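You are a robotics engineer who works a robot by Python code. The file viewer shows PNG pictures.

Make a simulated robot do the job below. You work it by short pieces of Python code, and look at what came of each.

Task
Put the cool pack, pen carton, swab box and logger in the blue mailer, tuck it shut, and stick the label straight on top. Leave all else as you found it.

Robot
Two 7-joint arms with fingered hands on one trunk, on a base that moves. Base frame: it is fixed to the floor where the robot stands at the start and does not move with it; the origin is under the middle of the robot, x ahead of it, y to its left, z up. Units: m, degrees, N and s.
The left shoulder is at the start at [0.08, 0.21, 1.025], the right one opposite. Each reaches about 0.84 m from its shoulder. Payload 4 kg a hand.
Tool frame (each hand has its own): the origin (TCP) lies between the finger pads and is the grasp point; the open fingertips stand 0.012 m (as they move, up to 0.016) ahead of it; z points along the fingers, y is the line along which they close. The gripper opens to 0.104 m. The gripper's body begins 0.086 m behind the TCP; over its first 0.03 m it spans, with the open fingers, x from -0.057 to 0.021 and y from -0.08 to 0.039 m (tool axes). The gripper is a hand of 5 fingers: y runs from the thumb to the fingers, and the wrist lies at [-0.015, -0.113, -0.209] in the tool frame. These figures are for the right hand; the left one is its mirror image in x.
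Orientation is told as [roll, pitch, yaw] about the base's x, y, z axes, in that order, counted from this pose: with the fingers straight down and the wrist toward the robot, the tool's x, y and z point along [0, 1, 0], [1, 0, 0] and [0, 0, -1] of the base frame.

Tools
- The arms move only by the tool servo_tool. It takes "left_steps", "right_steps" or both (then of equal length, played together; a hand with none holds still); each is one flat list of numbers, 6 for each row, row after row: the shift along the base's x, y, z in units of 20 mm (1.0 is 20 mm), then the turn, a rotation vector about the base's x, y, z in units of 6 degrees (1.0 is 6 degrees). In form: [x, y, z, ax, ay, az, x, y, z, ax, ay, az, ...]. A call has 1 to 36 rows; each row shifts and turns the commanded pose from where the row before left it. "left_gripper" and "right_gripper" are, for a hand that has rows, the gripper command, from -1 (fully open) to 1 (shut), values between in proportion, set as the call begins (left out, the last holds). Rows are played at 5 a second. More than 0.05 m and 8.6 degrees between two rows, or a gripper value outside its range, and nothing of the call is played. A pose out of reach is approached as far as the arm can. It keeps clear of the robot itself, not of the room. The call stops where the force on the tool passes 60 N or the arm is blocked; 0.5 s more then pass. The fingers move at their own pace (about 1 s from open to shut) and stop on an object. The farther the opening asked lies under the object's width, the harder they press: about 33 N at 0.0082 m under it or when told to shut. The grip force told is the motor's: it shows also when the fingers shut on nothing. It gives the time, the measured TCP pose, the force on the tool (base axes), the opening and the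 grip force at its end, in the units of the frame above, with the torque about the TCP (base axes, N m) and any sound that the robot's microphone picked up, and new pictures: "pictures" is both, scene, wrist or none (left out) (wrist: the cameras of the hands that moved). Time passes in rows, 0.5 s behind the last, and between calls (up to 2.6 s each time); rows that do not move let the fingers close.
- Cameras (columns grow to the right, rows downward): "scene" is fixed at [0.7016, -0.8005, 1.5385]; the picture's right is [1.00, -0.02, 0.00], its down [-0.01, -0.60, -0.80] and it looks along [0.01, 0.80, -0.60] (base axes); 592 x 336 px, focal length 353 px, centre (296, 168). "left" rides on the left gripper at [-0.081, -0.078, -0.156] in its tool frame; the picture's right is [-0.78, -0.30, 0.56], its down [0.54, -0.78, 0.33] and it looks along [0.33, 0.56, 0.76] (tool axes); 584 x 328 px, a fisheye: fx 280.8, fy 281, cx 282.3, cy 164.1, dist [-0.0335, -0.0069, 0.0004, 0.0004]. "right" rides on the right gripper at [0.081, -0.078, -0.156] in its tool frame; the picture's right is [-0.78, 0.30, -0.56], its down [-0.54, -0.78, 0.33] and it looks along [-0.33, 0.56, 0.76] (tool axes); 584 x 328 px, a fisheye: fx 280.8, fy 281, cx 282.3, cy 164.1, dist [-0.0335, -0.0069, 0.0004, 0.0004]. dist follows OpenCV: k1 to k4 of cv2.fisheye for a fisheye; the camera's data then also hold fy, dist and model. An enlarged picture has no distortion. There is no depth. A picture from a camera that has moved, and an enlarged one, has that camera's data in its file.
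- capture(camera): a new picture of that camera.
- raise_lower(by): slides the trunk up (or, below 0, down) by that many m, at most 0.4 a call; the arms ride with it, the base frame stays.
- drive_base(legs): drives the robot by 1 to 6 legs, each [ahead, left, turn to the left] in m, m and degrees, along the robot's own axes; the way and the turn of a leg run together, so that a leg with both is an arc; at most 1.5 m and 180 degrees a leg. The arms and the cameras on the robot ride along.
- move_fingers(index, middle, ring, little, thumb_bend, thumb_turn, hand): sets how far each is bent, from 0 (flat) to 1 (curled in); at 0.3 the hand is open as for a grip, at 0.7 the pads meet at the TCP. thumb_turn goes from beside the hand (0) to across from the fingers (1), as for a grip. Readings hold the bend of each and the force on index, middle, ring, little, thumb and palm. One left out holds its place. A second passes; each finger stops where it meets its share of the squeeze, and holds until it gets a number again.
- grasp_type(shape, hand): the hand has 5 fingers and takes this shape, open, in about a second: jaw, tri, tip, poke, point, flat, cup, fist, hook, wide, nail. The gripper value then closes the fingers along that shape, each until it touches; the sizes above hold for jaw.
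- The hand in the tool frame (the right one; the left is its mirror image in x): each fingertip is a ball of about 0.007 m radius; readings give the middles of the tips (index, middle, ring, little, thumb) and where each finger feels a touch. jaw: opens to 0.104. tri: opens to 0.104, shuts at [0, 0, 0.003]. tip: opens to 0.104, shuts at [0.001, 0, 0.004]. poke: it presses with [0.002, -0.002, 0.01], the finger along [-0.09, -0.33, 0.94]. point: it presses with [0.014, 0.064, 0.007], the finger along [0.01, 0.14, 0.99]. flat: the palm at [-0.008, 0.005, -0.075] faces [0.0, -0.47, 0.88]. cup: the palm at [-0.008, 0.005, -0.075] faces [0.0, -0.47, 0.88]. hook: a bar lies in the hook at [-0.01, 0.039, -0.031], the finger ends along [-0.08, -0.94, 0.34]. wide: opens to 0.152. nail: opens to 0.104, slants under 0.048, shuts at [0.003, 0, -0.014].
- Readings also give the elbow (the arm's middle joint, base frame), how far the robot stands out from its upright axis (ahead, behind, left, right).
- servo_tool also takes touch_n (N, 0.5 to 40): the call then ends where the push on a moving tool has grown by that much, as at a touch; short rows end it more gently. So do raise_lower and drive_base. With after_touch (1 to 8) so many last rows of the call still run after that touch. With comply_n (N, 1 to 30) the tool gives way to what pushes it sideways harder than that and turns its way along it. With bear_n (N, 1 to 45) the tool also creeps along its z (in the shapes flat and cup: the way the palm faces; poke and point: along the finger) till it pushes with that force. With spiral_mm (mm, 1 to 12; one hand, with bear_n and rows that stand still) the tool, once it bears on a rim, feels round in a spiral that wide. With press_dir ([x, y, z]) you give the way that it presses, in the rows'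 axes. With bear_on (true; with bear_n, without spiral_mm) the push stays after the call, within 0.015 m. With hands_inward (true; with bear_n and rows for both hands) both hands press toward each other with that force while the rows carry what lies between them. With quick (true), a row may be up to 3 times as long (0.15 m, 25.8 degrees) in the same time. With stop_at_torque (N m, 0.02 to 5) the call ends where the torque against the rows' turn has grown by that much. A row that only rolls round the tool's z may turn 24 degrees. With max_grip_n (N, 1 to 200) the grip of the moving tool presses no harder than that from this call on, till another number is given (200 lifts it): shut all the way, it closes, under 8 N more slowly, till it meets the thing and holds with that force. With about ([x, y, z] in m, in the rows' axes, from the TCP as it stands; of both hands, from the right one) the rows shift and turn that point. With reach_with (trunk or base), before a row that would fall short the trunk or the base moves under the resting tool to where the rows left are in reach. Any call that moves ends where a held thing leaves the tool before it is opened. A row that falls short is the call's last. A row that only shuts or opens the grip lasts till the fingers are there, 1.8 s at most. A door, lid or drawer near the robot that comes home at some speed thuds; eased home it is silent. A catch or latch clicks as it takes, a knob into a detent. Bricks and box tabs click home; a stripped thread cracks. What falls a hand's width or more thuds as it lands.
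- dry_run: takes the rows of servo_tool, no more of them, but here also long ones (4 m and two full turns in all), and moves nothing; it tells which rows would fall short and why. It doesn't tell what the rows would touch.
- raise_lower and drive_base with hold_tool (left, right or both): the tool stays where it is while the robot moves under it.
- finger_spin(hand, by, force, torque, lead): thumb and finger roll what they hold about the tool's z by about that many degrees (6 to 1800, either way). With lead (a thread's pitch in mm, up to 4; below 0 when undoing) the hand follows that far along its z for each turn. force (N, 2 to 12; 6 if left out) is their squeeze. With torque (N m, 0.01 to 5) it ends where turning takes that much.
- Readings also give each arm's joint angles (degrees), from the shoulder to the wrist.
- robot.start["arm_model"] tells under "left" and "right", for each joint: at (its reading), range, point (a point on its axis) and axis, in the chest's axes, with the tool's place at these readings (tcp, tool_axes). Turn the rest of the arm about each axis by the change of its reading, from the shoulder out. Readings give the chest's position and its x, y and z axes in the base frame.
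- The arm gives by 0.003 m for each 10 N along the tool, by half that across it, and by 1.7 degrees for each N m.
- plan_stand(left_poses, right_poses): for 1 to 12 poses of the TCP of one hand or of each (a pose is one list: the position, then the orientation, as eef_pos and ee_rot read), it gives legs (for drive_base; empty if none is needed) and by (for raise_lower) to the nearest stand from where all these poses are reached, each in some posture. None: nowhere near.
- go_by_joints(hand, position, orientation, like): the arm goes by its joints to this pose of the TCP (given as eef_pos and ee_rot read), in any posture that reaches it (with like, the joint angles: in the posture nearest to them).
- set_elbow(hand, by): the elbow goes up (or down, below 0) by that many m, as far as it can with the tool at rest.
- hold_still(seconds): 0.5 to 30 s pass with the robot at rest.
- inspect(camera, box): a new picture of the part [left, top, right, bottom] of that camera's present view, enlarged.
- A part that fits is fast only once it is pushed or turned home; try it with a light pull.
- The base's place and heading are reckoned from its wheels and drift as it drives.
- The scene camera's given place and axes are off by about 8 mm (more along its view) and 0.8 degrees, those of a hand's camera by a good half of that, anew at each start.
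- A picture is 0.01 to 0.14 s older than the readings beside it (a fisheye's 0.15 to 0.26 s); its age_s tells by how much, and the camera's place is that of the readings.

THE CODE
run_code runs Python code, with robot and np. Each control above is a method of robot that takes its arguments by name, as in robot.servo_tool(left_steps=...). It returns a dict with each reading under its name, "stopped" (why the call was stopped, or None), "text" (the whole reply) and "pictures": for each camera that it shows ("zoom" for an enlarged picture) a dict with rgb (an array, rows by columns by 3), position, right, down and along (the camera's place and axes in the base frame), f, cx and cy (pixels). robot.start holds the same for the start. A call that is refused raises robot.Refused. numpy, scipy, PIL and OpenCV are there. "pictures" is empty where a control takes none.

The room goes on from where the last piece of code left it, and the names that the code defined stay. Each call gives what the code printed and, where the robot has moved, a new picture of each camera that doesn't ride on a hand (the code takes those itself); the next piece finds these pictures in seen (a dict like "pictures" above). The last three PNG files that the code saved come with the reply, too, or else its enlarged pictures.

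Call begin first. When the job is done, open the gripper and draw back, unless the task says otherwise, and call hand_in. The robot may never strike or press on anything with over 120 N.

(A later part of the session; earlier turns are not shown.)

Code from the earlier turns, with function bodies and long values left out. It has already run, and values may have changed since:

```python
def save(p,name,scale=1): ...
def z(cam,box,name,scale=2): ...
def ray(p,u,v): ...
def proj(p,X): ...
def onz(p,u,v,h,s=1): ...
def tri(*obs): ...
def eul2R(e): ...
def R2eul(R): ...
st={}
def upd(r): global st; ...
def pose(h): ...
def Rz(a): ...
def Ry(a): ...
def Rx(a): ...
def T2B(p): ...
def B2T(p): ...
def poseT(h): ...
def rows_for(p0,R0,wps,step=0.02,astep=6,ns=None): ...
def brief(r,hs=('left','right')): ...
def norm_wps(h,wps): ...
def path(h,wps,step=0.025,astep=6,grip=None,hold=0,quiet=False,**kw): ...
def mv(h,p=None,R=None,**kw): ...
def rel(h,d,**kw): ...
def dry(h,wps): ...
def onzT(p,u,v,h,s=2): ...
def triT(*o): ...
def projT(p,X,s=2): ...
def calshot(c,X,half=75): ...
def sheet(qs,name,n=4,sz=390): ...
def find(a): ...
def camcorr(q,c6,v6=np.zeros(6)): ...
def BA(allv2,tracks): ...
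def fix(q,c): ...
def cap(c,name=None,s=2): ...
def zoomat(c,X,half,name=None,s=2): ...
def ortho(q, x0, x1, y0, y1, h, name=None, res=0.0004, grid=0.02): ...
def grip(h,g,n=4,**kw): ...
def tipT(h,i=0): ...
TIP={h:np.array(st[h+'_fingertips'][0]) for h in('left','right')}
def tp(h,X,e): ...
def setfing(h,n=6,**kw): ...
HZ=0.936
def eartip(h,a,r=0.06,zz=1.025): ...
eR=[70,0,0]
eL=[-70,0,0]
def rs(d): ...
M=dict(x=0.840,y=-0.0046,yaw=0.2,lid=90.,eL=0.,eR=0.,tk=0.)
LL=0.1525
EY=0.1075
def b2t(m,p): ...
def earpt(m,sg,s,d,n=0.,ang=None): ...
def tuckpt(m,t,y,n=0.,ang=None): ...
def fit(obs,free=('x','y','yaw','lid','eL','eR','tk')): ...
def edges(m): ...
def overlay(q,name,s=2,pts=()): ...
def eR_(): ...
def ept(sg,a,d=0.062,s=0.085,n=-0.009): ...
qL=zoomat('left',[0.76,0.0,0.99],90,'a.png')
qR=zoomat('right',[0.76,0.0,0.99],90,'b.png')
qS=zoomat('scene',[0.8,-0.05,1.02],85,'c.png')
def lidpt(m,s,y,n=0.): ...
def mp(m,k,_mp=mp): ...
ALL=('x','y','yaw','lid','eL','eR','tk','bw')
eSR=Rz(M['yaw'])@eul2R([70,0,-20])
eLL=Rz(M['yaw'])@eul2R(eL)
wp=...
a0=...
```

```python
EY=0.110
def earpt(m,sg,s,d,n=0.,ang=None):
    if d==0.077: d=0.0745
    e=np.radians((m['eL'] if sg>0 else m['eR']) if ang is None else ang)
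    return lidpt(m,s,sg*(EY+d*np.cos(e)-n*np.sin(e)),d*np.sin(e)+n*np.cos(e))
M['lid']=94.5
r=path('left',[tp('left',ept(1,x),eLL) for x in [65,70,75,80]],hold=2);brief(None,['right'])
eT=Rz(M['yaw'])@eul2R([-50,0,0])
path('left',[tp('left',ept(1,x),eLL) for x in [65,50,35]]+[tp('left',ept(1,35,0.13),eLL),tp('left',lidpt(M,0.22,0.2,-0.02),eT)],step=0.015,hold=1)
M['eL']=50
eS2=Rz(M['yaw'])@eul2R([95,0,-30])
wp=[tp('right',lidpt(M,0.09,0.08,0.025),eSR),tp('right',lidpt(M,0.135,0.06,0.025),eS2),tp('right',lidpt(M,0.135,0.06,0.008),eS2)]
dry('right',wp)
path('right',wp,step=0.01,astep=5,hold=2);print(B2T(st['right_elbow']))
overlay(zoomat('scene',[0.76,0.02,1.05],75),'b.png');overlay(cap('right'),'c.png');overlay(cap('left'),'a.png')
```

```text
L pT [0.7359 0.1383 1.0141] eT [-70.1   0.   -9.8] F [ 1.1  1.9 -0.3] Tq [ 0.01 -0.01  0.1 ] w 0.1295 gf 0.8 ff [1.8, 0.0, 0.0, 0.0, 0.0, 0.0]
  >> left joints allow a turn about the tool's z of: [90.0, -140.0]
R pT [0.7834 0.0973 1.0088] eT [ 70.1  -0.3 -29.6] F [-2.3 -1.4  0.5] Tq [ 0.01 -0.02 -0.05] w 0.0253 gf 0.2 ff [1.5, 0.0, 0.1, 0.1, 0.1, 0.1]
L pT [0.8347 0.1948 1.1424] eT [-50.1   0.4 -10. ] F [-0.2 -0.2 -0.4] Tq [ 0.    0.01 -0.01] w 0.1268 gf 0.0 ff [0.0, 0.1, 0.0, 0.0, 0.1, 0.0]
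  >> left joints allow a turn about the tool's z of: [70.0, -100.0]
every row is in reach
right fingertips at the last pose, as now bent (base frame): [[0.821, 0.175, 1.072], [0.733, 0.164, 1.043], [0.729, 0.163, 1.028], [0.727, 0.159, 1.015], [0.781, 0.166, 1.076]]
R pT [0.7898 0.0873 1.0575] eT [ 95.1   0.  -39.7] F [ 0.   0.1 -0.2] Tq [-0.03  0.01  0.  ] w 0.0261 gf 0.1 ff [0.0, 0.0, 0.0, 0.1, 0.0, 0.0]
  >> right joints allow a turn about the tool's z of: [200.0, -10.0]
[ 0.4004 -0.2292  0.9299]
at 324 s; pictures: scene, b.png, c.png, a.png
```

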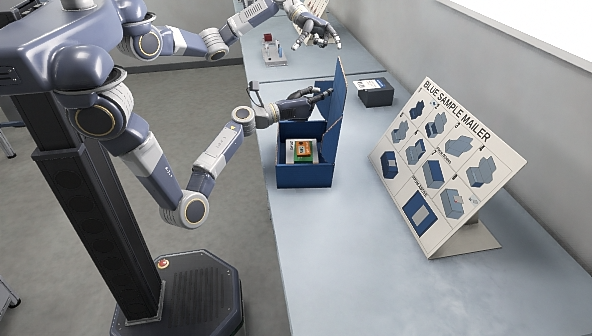

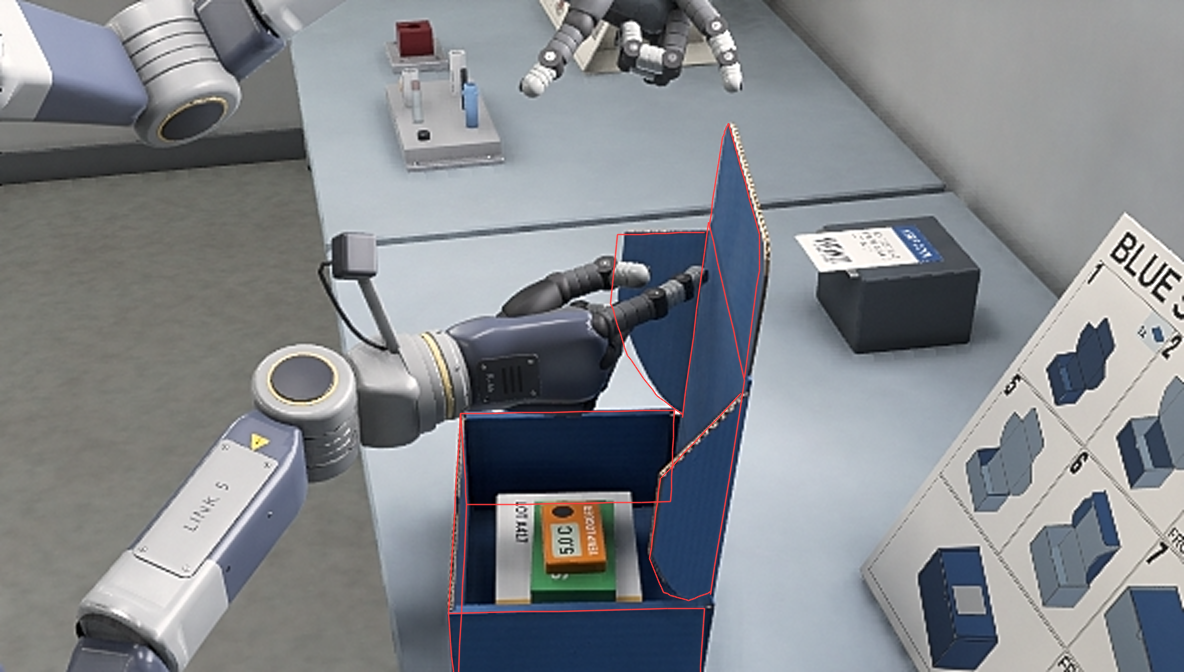

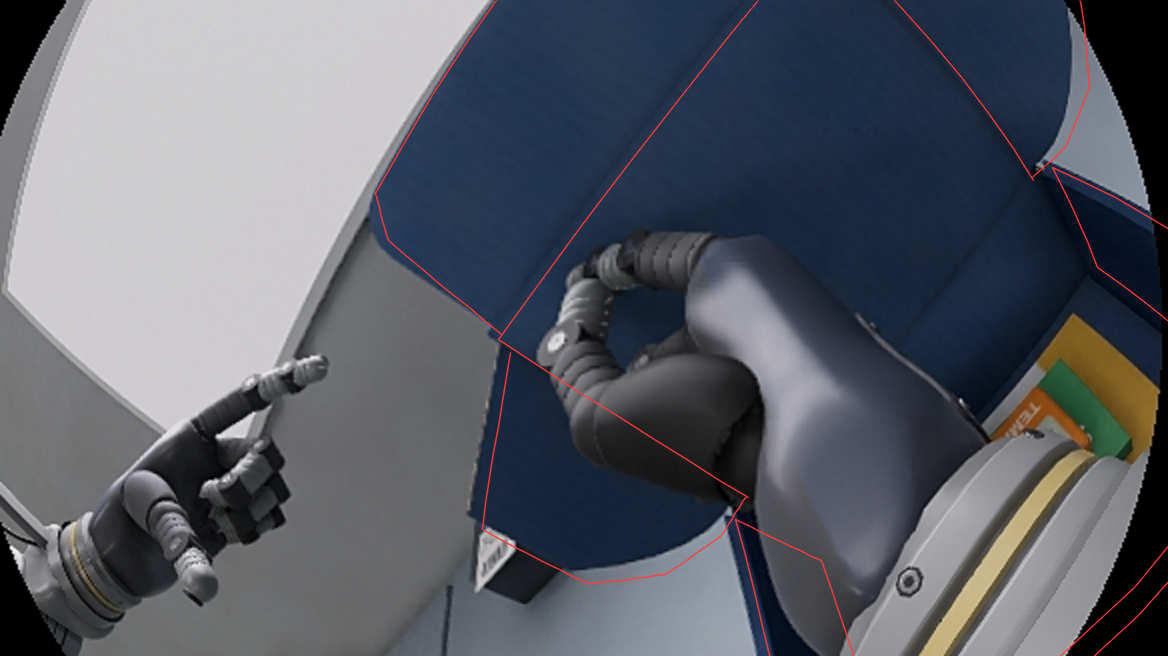

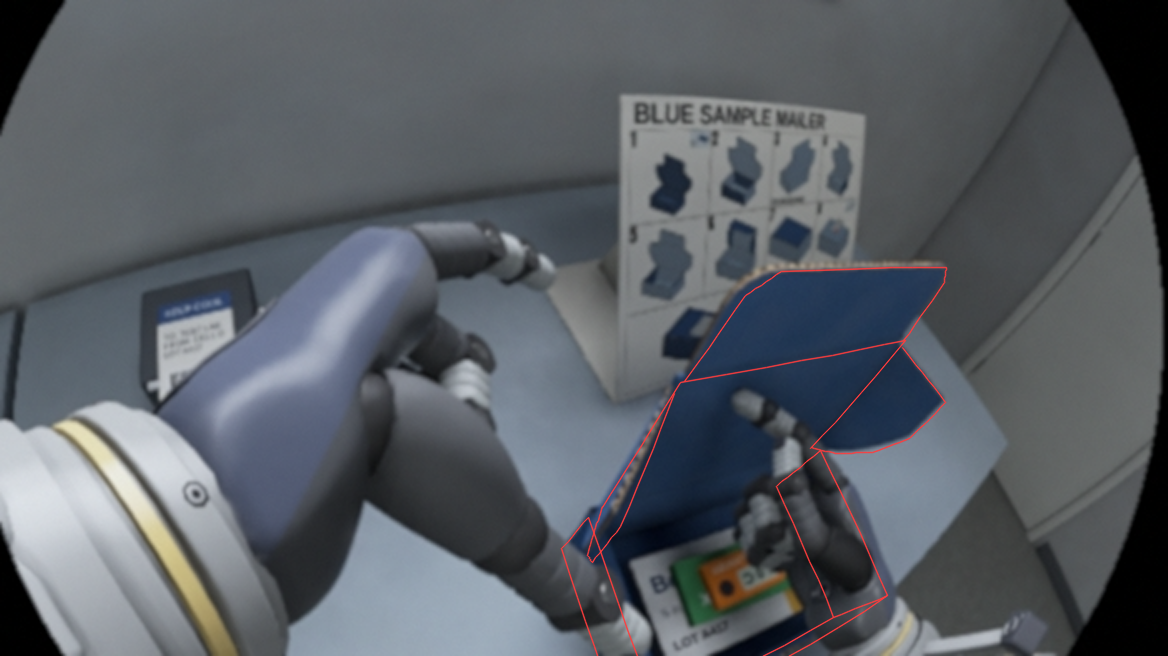

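```python
M['eL']=45
def tpt(a,t=0.064,y=0.072,n=-0.009): return tuckpt(M,t,y,n,ang=a)
path('left',[tp('left',tpt(-12,y=0.14),eT),tp('left',tpt(-12),eT)],step=0.012,hold=1)
a0=-12
for a in [12,25,38,50]:
    r=path('left',[tp('left',tpt(x),eT) for x in np.linspace(a0,a,6)[1:]],hold=2);brief(None,['right']);a0=a
M['tk']=50
overlay(zoomat('scene',[0.76,0.02,1.03],80),'b.png');overlay(cap('right'),'c.png');overlay(cap('left'),'a.png')
```

```text
L pT [0.8161 0.0711 1.1374] eT [-49.7  -0.2  -9.4] F [-0.1 -0.7  0.5] Tq [-0.03  0.01 -0.01] w 0.1268 gf 0.2 ff [0.0, 0.0, 0.0, 0.1, 0.1, 0.1]
  >> left joints allow a turn about the tool's z of: [100.0, -110.0]
L pT [0.7895 0.0743 1.1432] eT [-50.2  -0.2  -9.7] F [ 1.5 -0.1  0.1] Tq [-0.02  0.03  0.02] w 0.1283 gf 0.6 ff [1.8, 0.1, 0.0, 0.0, 0.1, 0.1]
  >> left joints allow a turn about the tool's z of: [110.0, -110.0]
R pT [0.7893 0.0873 1.0575] eT [ 95.3   0.  -39.9] F [-2.8 -1.2  0.2] Tq [ 0.01 -0.01 -0.15] w 0.0254 gf 1.1 ff [3.1, 0.0, 0.0, 0.0, 0.0, 0.1]
L pT [0.7781 0.0761 1.1409] eT [-50.2  -0.3  -9.7] F [ 2.6 -0.3  0.8] Tq [-0.02 -0.02  0.01] w 0.1296 gf 1.0 ff [3.3, 0.0, 0.0, 0.0, 0.0, 0.1]
  >> left joints allow a turn about the tool's z of: [110.0, -120.0]
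R pT [0.7888 0.0879 1.0573] eT [ 95.3   0.  -40. ] F [-4.3 -1.4  0.3] Tq [-0.01 -0.04 -0.25] w 0.0253 gf 2.4 ff [4.9, 0.0, 0.0, 0.0, 0.1, 0.0]
L pT [0.7646 0.0807 1.1363] eT [-49.8   0.   -9.4] F [2.7 1.3 3.5] Tq [-0.   -0.15  0.05] w 0.1321 gf 2.2 ff [4.2, 0.0, 0.1, 0.0, 0.1, 0.1]
  >> left joints allow a turn about the tool's z of: [120.0, -130.0]
R pT [0.7888 0.0879 1.0573] eT [ 95.3   0.  -40. ] F [-4.9 -1.4  0.1] Tq [ 0.   -0.06 -0.26] w 0.0235 gf 2.0 ff [4.4, 0.0, 0.1, 0.0, 0.0, 0.0]
L pT [0.748  0.0798 1.1293] eT [-50.    0.1  -9.7] F [2.2 0.7 2.6] Tq [-0.06 -0.14  0.1 ] w 0.1341 gf 2.1 ff [4.1, 0.1, 0.0, 0.0, 0.1, 0.1]
  >> left joints allow a turn about the tool's z of: [120.0, -130.0]
R pT [0.7888 0.0877 1.0573] eT [ 95.3   0.  -40. ] F [-5.1 -0.7  0.9] Tq [-0.   -0.09 -0.21] w 0.0227 gf 2.6 ff [5.0, 0.0, 0.1, 0.0, 0.0, 0.0]
at 333 s; pictures: scene, b.png, c.png, a.png
```

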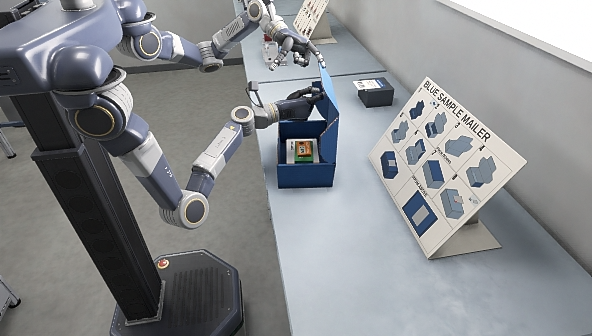

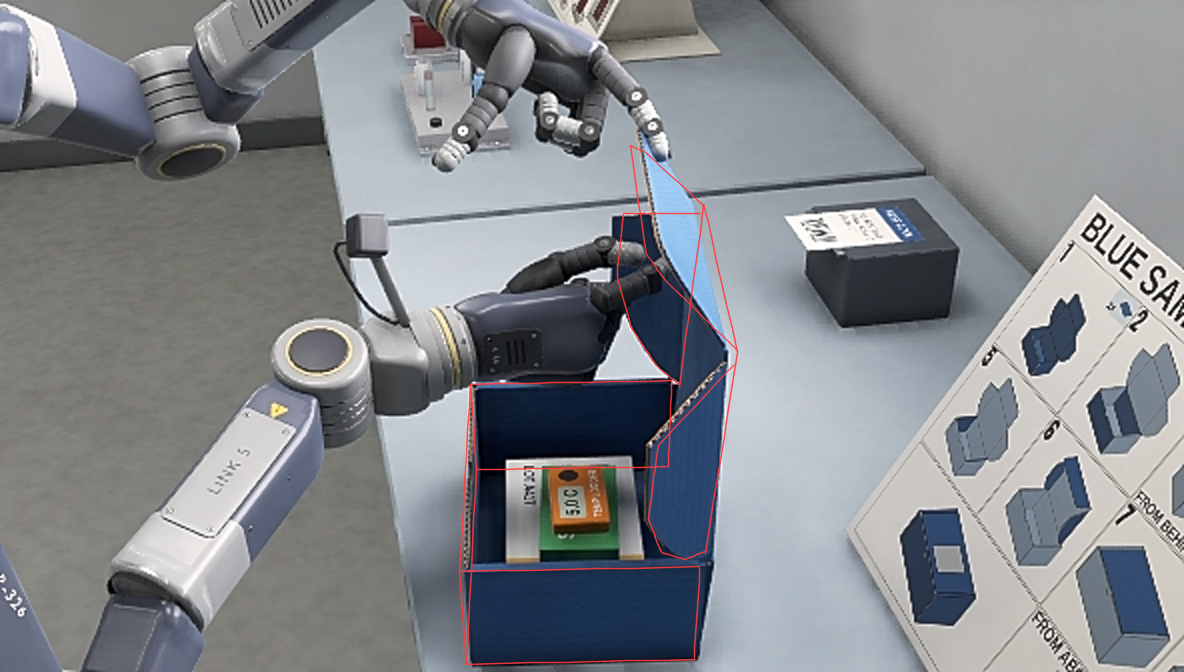

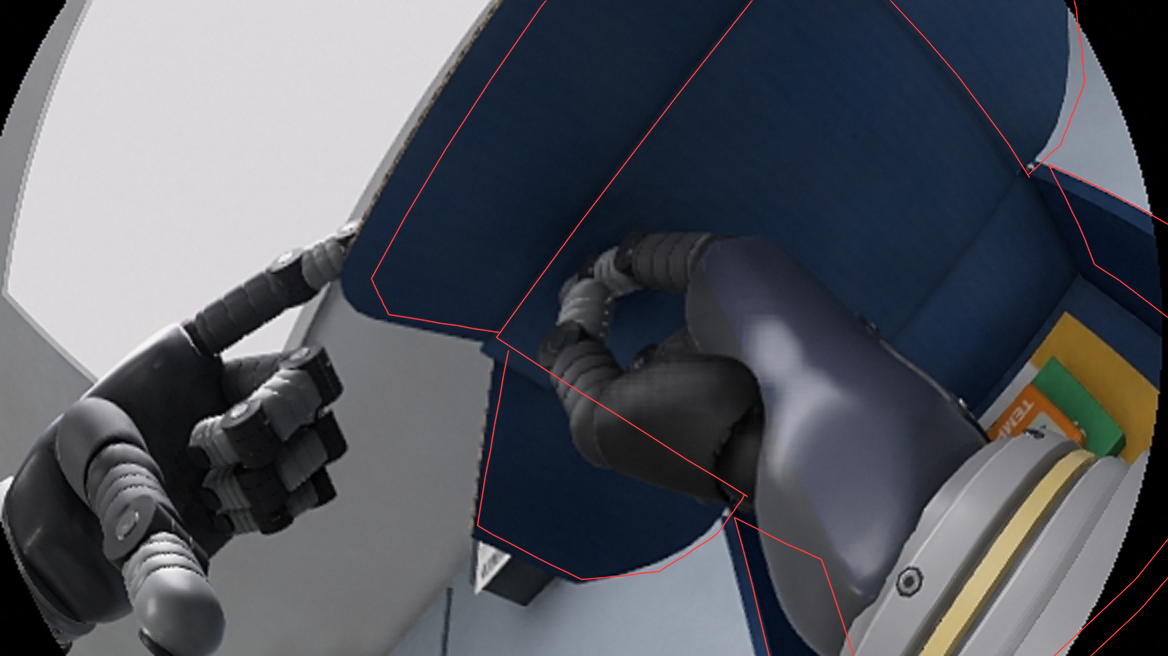

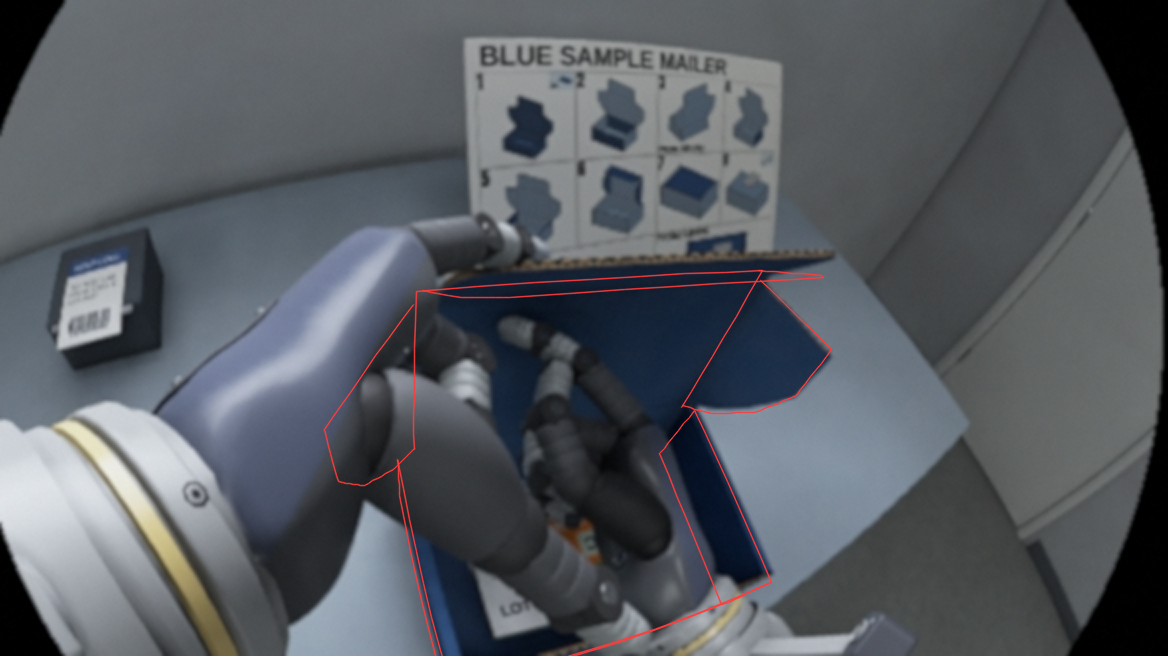

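```python
M['lid']=92;M['x']+=0.001;M['bw']=5
a0=48
for a in [60,72,82]:
    r=path('left',[tp('left',tpt(x,t=0.062),eT) for x in np.linspace(a0,a,5)[1:]],hold=2);brief(None,['right']);a0=a
print(tipT('left'),tipT('right'))
M['tk']=72
overlay(zoomat('scene',[0.76,0.02,1.03],80),'b.png');overlay(cap('right'),'c.png');overlay(cap('left'),'a.png')
```

```text
L pT [0.7357 0.0835 1.118 ] eT [-50.   -0.1  -9.9] F [ 1.4 -1.4  3. ] Tq [-0.07 -0.24 -0.02] w 0.1373 gf 2.3 ff [4.2, 0.1, 0.0, 0.0, 0.0, 0.0]
  >> left joints allow a turn about the tool's z of: [120.0, -140.0]
R pT [0.7888 0.0878 1.0574] eT [ 95.4   0.  -39.9] F [-4.6 -0.9  0.6] Tq [ 0.03 -0.1  -0.19] w 0.0225 gf 2.8 ff [4.2, 0.0, 0.1, 0.0, 0.0, 0.0]
L pT [0.7284 0.0852 1.1089] eT [-50.   -0.2  -9.9] F [0.7 0.5 4.4] Tq [-0.11 -0.32  0.01] w 0.1394 gf 2.2 ff [4.5, 0.0, 0.0, 0.0, 0.0, 0.0]
  >> left joints allow a turn about the tool's z of: [120.0, -150.0]
R pT [0.789  0.0878 1.0573] eT [ 95.4   0.1 -39.8] F [-3.   0.5  0.7] Tq [-0.02 -0.07 -0.13] w 0.0222 gf 1.2 ff [2.8, 0.0, 0.0, 0.0, 0.1, 0.1]
L pT [0.7258 0.0859 1.0981] eT [-50.4   0.   -9.3] F [0.  0.  4.6] Tq [-0.11 -0.36  0.06] w 0.1405 gf 1.9 ff [4.1, 0.0, 0.1, 0.0, 0.1, 0.0]
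  >> left joints allow a turn about the tool's z of: [130.0, -150.0]
R pT [0.7905 0.0893 1.0579] eT [ 95.3   0.1 -39.7] F [-1.   0.1  0.5] Tq [-0.01 -0.05 -0.02] w 0.0223 gf 0.4 ff [1.3, 0.0, 0.0, 0.0, 0.0, 0.1]
[0.7983 0.0654 1.1201] [0.8342 0.0552 1.072 ]
at 337 s; pictures: scene, b.png, c.png, a.png
```

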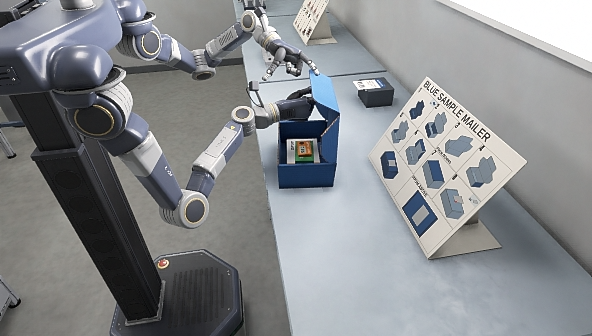

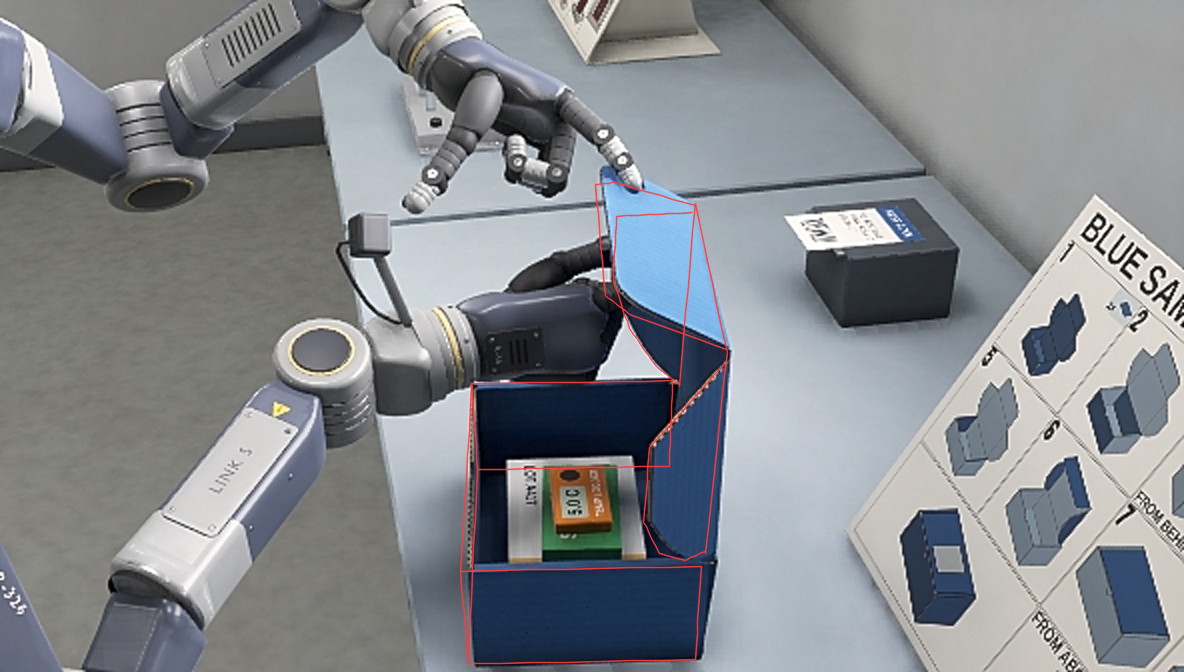

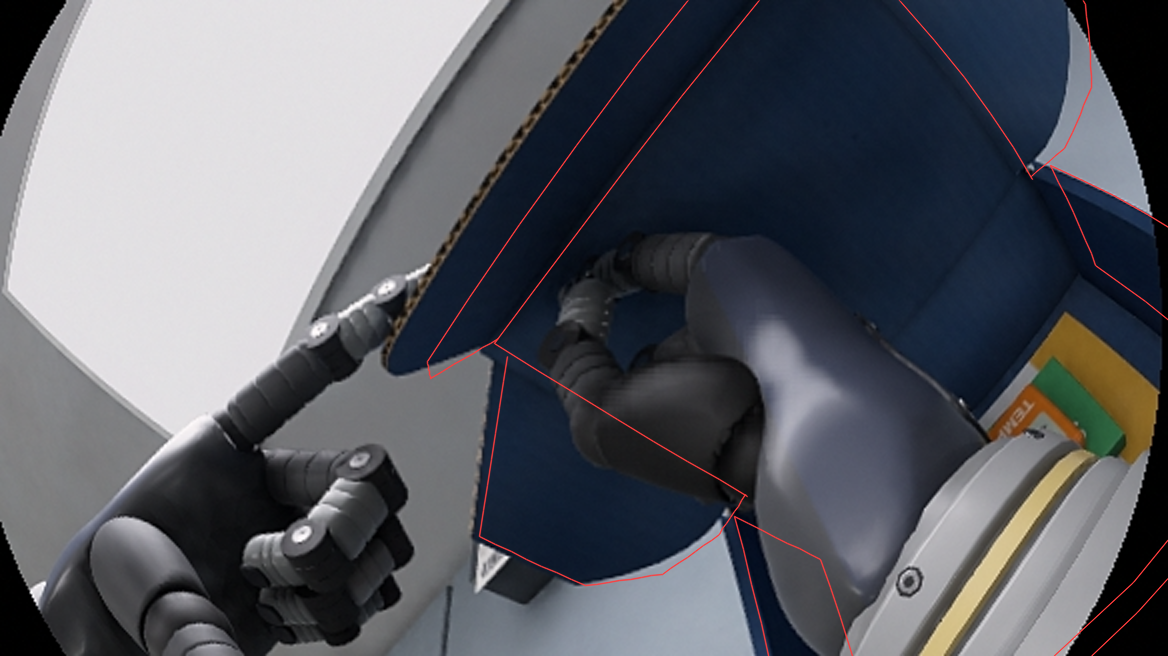

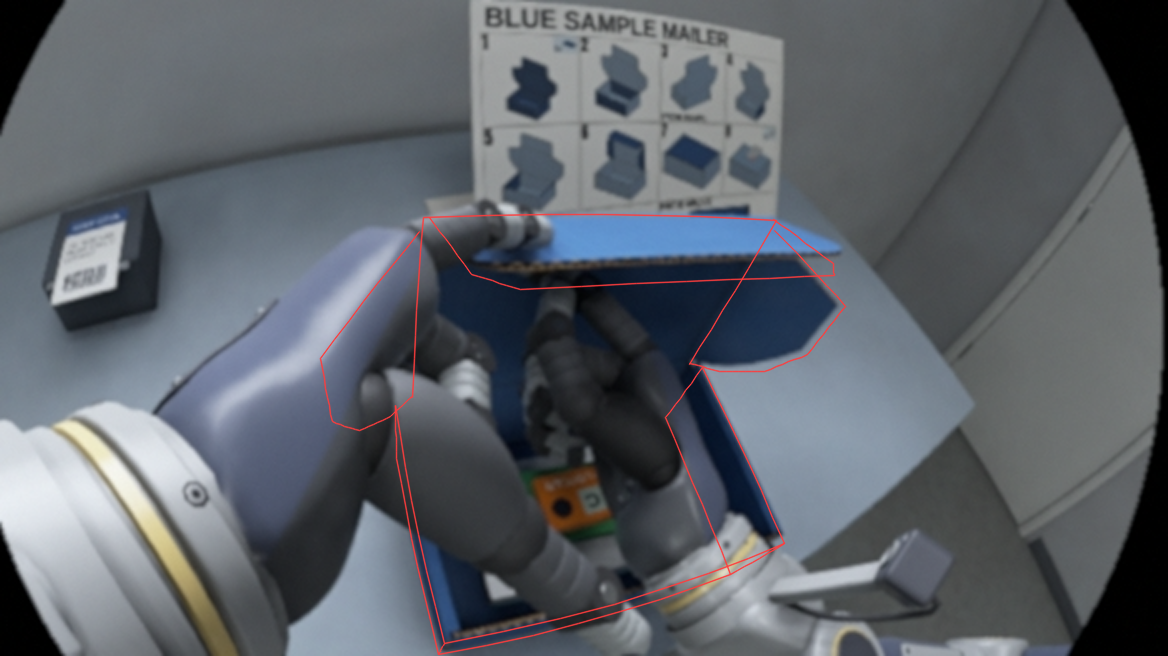

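```python
def inlid(X,m=None):
    m=m or M
    o=lidpt(m,0,0);A=np.stack([lidpt(m,1,0)-o,lidpt(m,0,1)-o,lidpt(m,0,0,1)-o]);return A@(np.array(X)-o)
def tstate(h):
    s,y,n=inlid(tipT(h));r=np.hypot(s-LL,n);return np.degrees(np.arctan2(n,s-LL)+np.arcsin(.009/r)),np.sqrt(r*r-.009**2),y
print(tstate('left'))
def uptip(h): TIP[h]=np.array(st[h+'_fingertips'][0])
uptip('left');a,t,y=tstate('left')
path('left',[tp('left',tpt(x,t=t,y=y),eT) for x in np.linspace(a,a+10,4)[1:]],hold=2);brief(None,['right']);print(tstate('left'))
p,R=poseT('right')
path('right',[(p+Rz(M['yaw'])@np.array([-0.02,-0.005,-0.015]),R)],step=0.004,hold=2);brief(None,['left']);print(tstate('left'))
M['tk']=tstate('left')[0]
overlay(zoomat('scene',[0.76,0.02,1.03],80),'b.png');overlay(cap('right'),'c.png')
```

```text
(np.float64(66.49524422468662), np.float64(0.05468451454958701), np.float64(0.07285392553568722))
L pT [0.7218 0.0865 1.0887] eT [-49.5  -0.2  -9.9] F [1.1 0.3 4.6] Tq [-0.11 -0.32  0.03] w 0.142 gf 2.3 ff [4.3, 0.1, 0.0, 0.1, 0.1, 0.0]
  >> left joints allow a turn about the tool's z of: [130.0, -160.0]
R pT [0.7905 0.0894 1.0578] eT [ 95.3   0.1 -39.7] F [-2.   0.4 -0.1] Tq [-0.02 -0.07  0.  ] w 0.0226 gf 1.0 ff [1.8, 0.0, 0.0, 0.0, 0.0, 0.0]
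(np.float64(73.9749635979488), np.float64(0.05294082520438541), np.float64(0.07084174788421853))
R pT [0.7702 0.0867 1.0423] eT [ 95.2   0.1 -39.5] F [-0.2 -0.7 -0.8] Tq [0.   0.02 0.02] w 0.0234 gf 0.1 ff [0.0, 0.2, 0.0, 0.0, 0.0, 0.1]
  >> right joints allow a turn about the tool's z of: [190.0, -10.0]
L pT [0.7216 0.0865 1.0883] eT [-49.5  -0.1 -10. ] F [-1.4  0.9  4.1] Tq [-0.12 -0.29  0.05] w 0.1419 gf 1.7 ff [3.5, 0.1, 0.0, 0.0, 0.1, 0.0]
(np.float64(74.71362565542282), np.float64(0.05226707601178795), np.float64(0.07067950937931089))
at 340 s; pictures: scene, b.png, c.png
```

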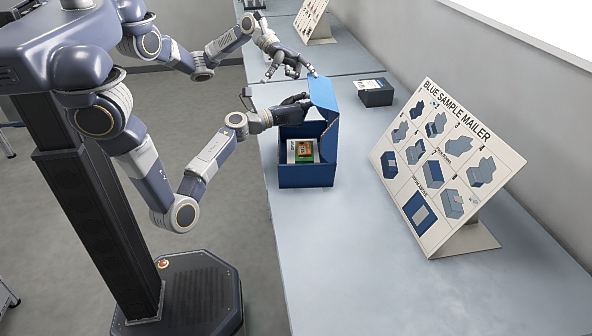

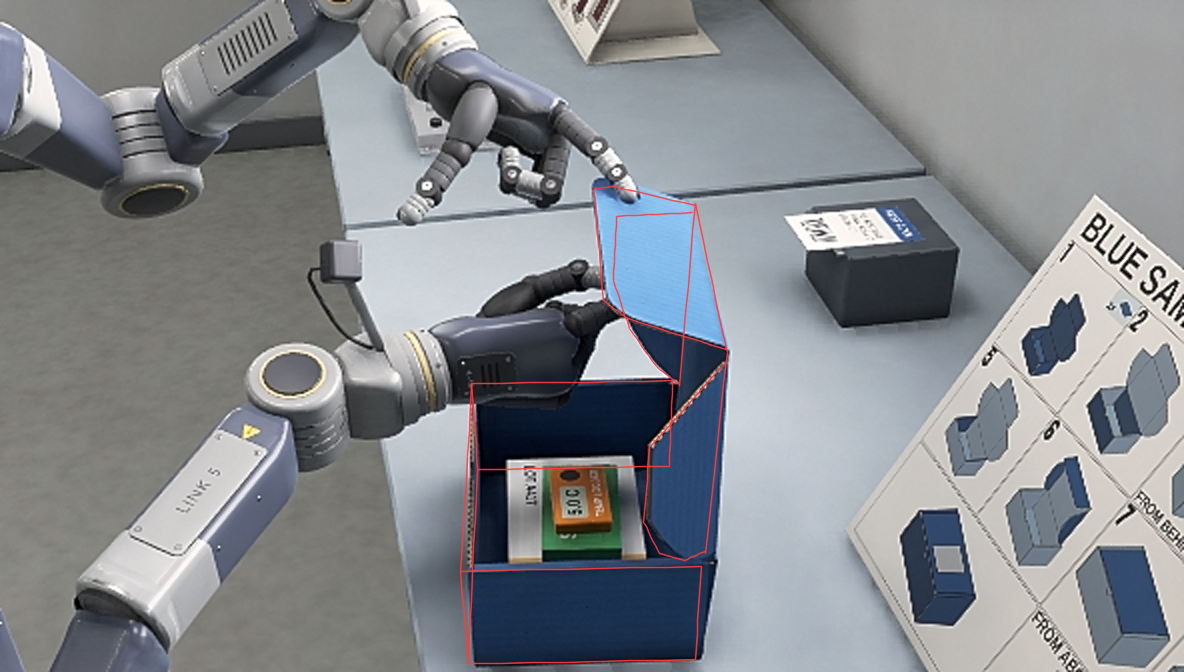

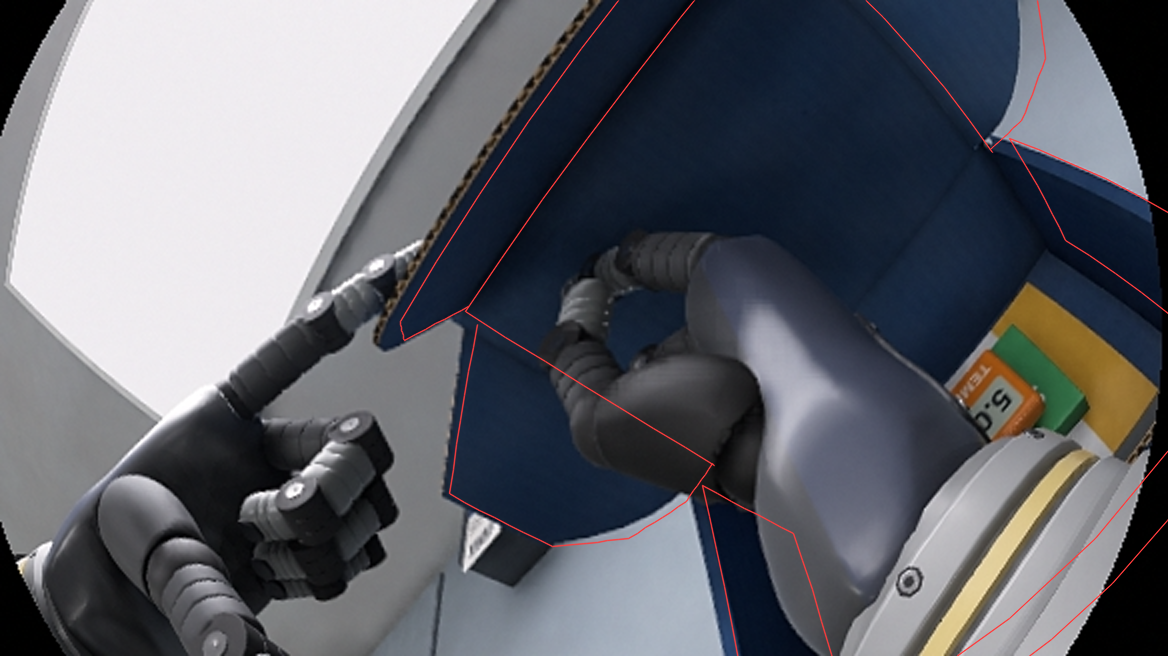

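```python
uptip('right')
path('right',[tp('right',[0.72,0.0,1.045],eS2),tp('right',[0.70,-0.2,1.06],[80,0,-20]),([0.68,-0.33,1.06],eR)],step=0.02,hold=1)
for at in [90,105,120]:
    uptip('left');a,t,y=tstate('left')
    path('left',[tp('left',tpt(x,t=t,y=y),eT) for x in np.linspace(a,at,6)[1:]],hold=2);print(np.round(tstate('left'),3))
M['tk']=tstate('left')[0]
overlay(zoomat('scene',[0.76,0.02,1.03],80),'b.png');overlay(zoomat('right',[0.76,0.0,1.0],90),'c.png');overlay(cap('left'),'a.png')
```

```text
R pT [ 0.6476 -0.194   1.0469] eT [ 80.1  -0.6 -19.1] F [ 0.5 -0.1  0.2] Tq [-0.01 -0.03 -0.02] w 0.0234 gf 0.1 ff [0.0, 0.0, 0.1, 0.0, 0.1, 0.0]
  >> right hand out of reach, approached as far as the arm can: row 19 (row 19: joint 2, 7 at its end (1 is at the shoulder); short by 0.01 m and 2.0 degrees) | right joints allow a turn about the tool's z of: [0.0, -120.0]
L pT [0.7181 0.0858 1.0765] eT [-50.3  -0.1  -9.9] F [-0.5  0.7  3.5] Tq [-0.09 -0.29  0.01] w 0.1417 gf 1.9 ff [3.8, 0.0, 0.0, 0.0, 0.0, 0.1]
  >> left joints allow a turn about the tool's z of: [130.0, -160.0]
[88.387  0.053  0.07 ]
L pT [0.7146 0.0877 1.0611] eT [-49.9  -0.3  -9.3] F [-0.8  0.8  3.2] Tq [-0.11 -0.32  0.04] w 0.1418 gf 1.8 ff [3.7, 0.0, 0.1, 0.1, 0.0, 0.0]
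  >> left joints allow a turn about the tool's z of: [140.0, -170.0]
[103.645   0.055   0.071]
L pT [0.7186 0.0864 1.0453] eT [-49.8  -0.1  -9.4] F [-1.6  1.1  5.3] Tq [-0.17 -0.41  0.07] w 0.144 gf 2.3 ff [4.6, 0.0, 0.0, 0.0, 0.0, 0.0]
  >> left joints allow a turn about the tool's z of: [130.0, -170.0]
[118.325   0.051   0.069]
at 351 s; pictures: scene, b.png, c.png, a.png
```

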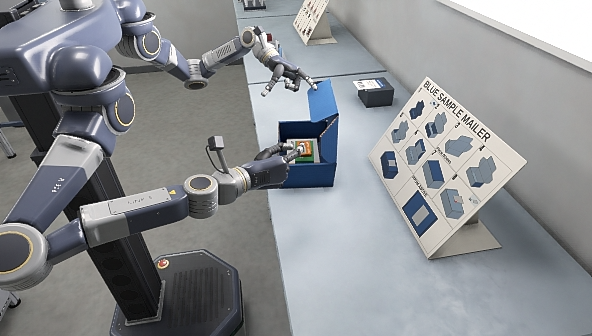

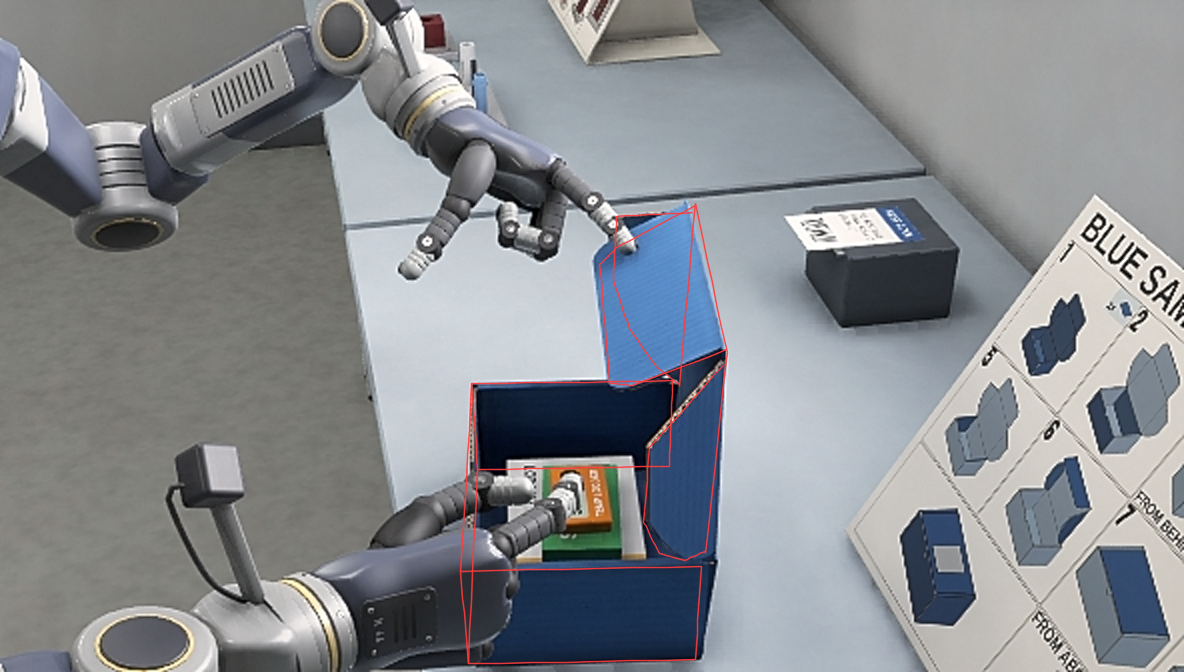

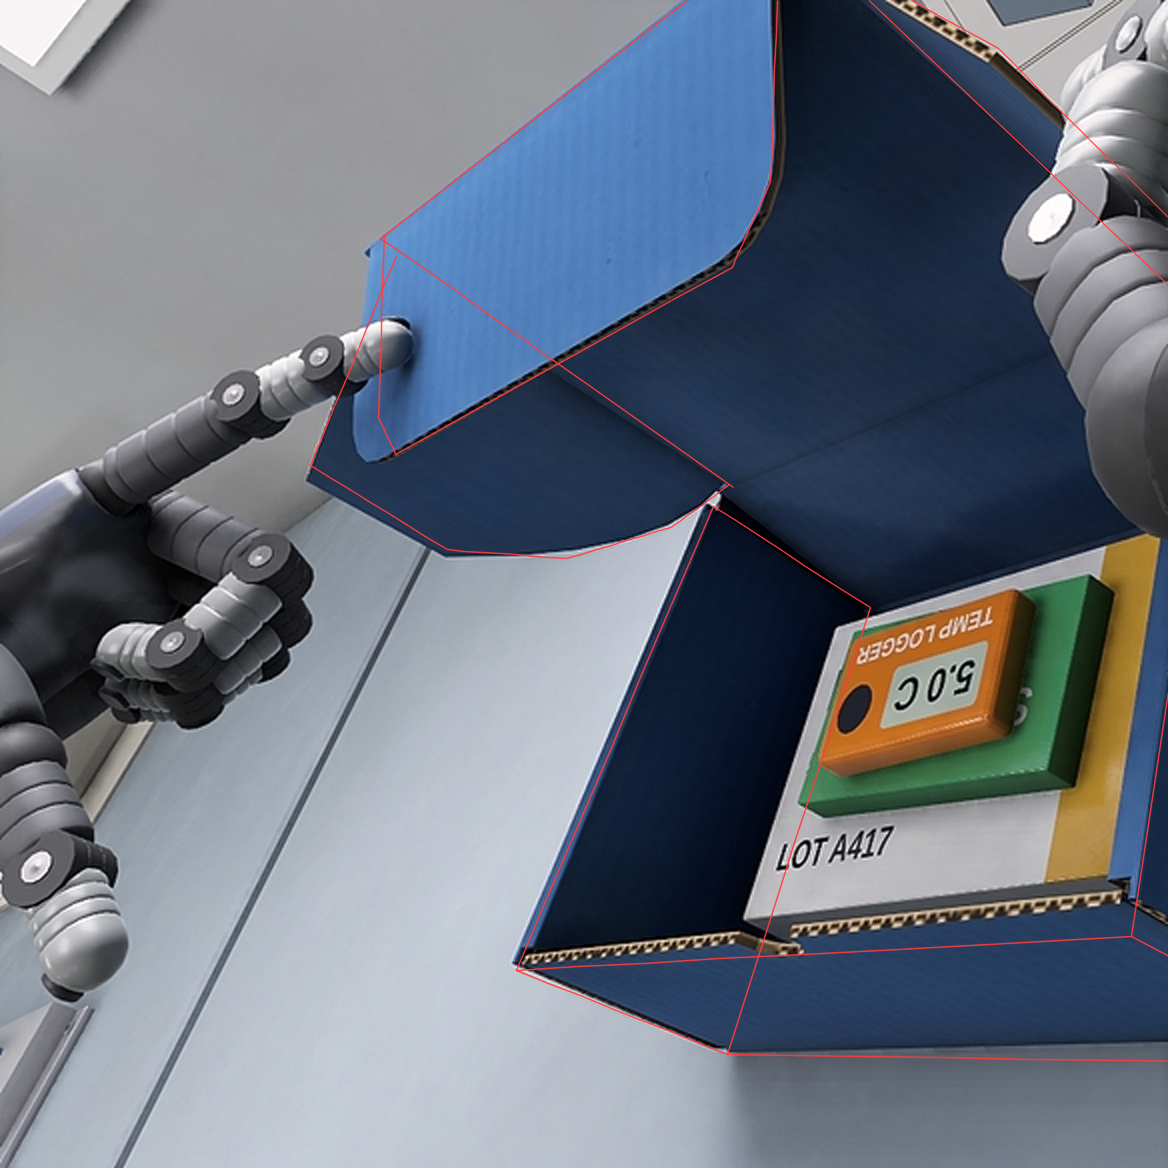

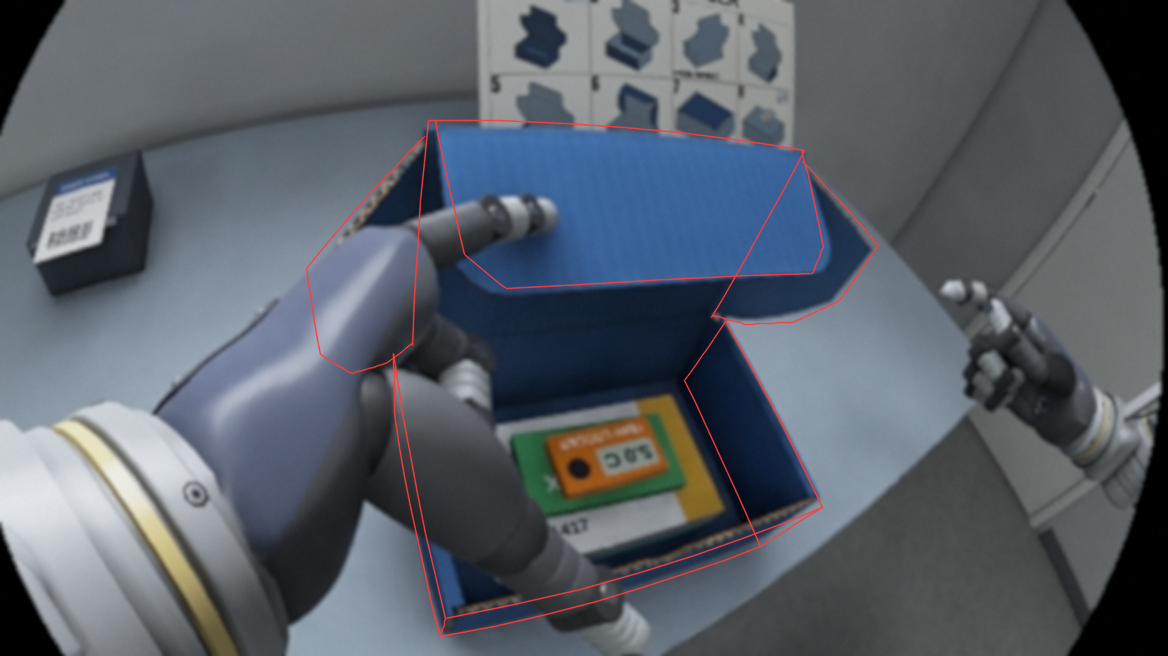

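```python
for at in [130,140]:
    uptip('left');a,t,y=tstate('left')
    path('left',[tp('left',tpt(x,t=t,y=y),eT) for x in np.linspace(a,at,5)[1:]],hold=2);print(np.round(tstate('left'),3))
M['tk']=tstate('left')[0]
overlay(zoomat('scene',[0.76,0.02,1.03],80),'a.png')
TIP['left']=np.array([-0.0144,0.0618,0])
path('left',[tp('left',tpt(x,t=0.055,y=0.072),eT) for x in [135,125,115,105,95,85,75]],hold=2)
path('left',[tp('left',[0.77,0.24,1.13],eT),([0.70,0.31,1.06],eL)],hold=1)
print(st['right_joint angles'])
overlay(zoomat('scene',[0.76,0.02,1.03],80),'b.png');
```

```text
L pT [0.7226 0.0854 1.0367] eT [-50.    0.   -9.9] F [-0.4  0.3  4.6] Tq [-0.13 -0.39  0.02] w 0.1453 gf 2.0 ff [4.1, 0.0, 0.1, 0.1, 0.0, 0.0]
  >> left joints allow a turn about the tool's z of: [130.0, -170.0]
[126.074   0.048   0.067]
L pT [0.7285 0.0852 1.0252] eT [-50.2   0.  -10. ] F [-1.4  1.2  4. ] Tq [-0.16 -0.37  0.08] w 0.1469 gf 2.6 ff [4.1, 0.0, 0.0, 0.0, 0.0, 0.0]
  >> left joints allow a turn about the tool's z of: [120.0, -160.0]
[138.807   0.046   0.067]
L pT [0.7352 0.0872 1.0992] eT [-49.7   1.1  -9.4] F [ 0.7 -0.5  0. ] Tq [0.   0.   0.03] w 0.1427 gf 0.0 ff [0.1, 0.0, 0.1, 0.0, 0.1, 0.0]
  >> left joints allow a turn about the tool's z of: [120.0, -140.0]
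L pT [0.6986 0.3075 1.0625] eT [-70.2  -0.2   0.2] F [ 0.3 -1.4  0.4] Tq [ 0.01 -0.    0.02] w 0.1427 gf 0.0 ff [0.0, 0.0, 0.0, 0.0, 0.1, 0.0]
  >> left joints allow a turn about the tool's z of: [80.0, -130.0]
[-73.1, -66.5, 64.2, 120.5, -31.2, 11.8, 169.5]
at 360 s; pictures: scene, a.png, b.png
```

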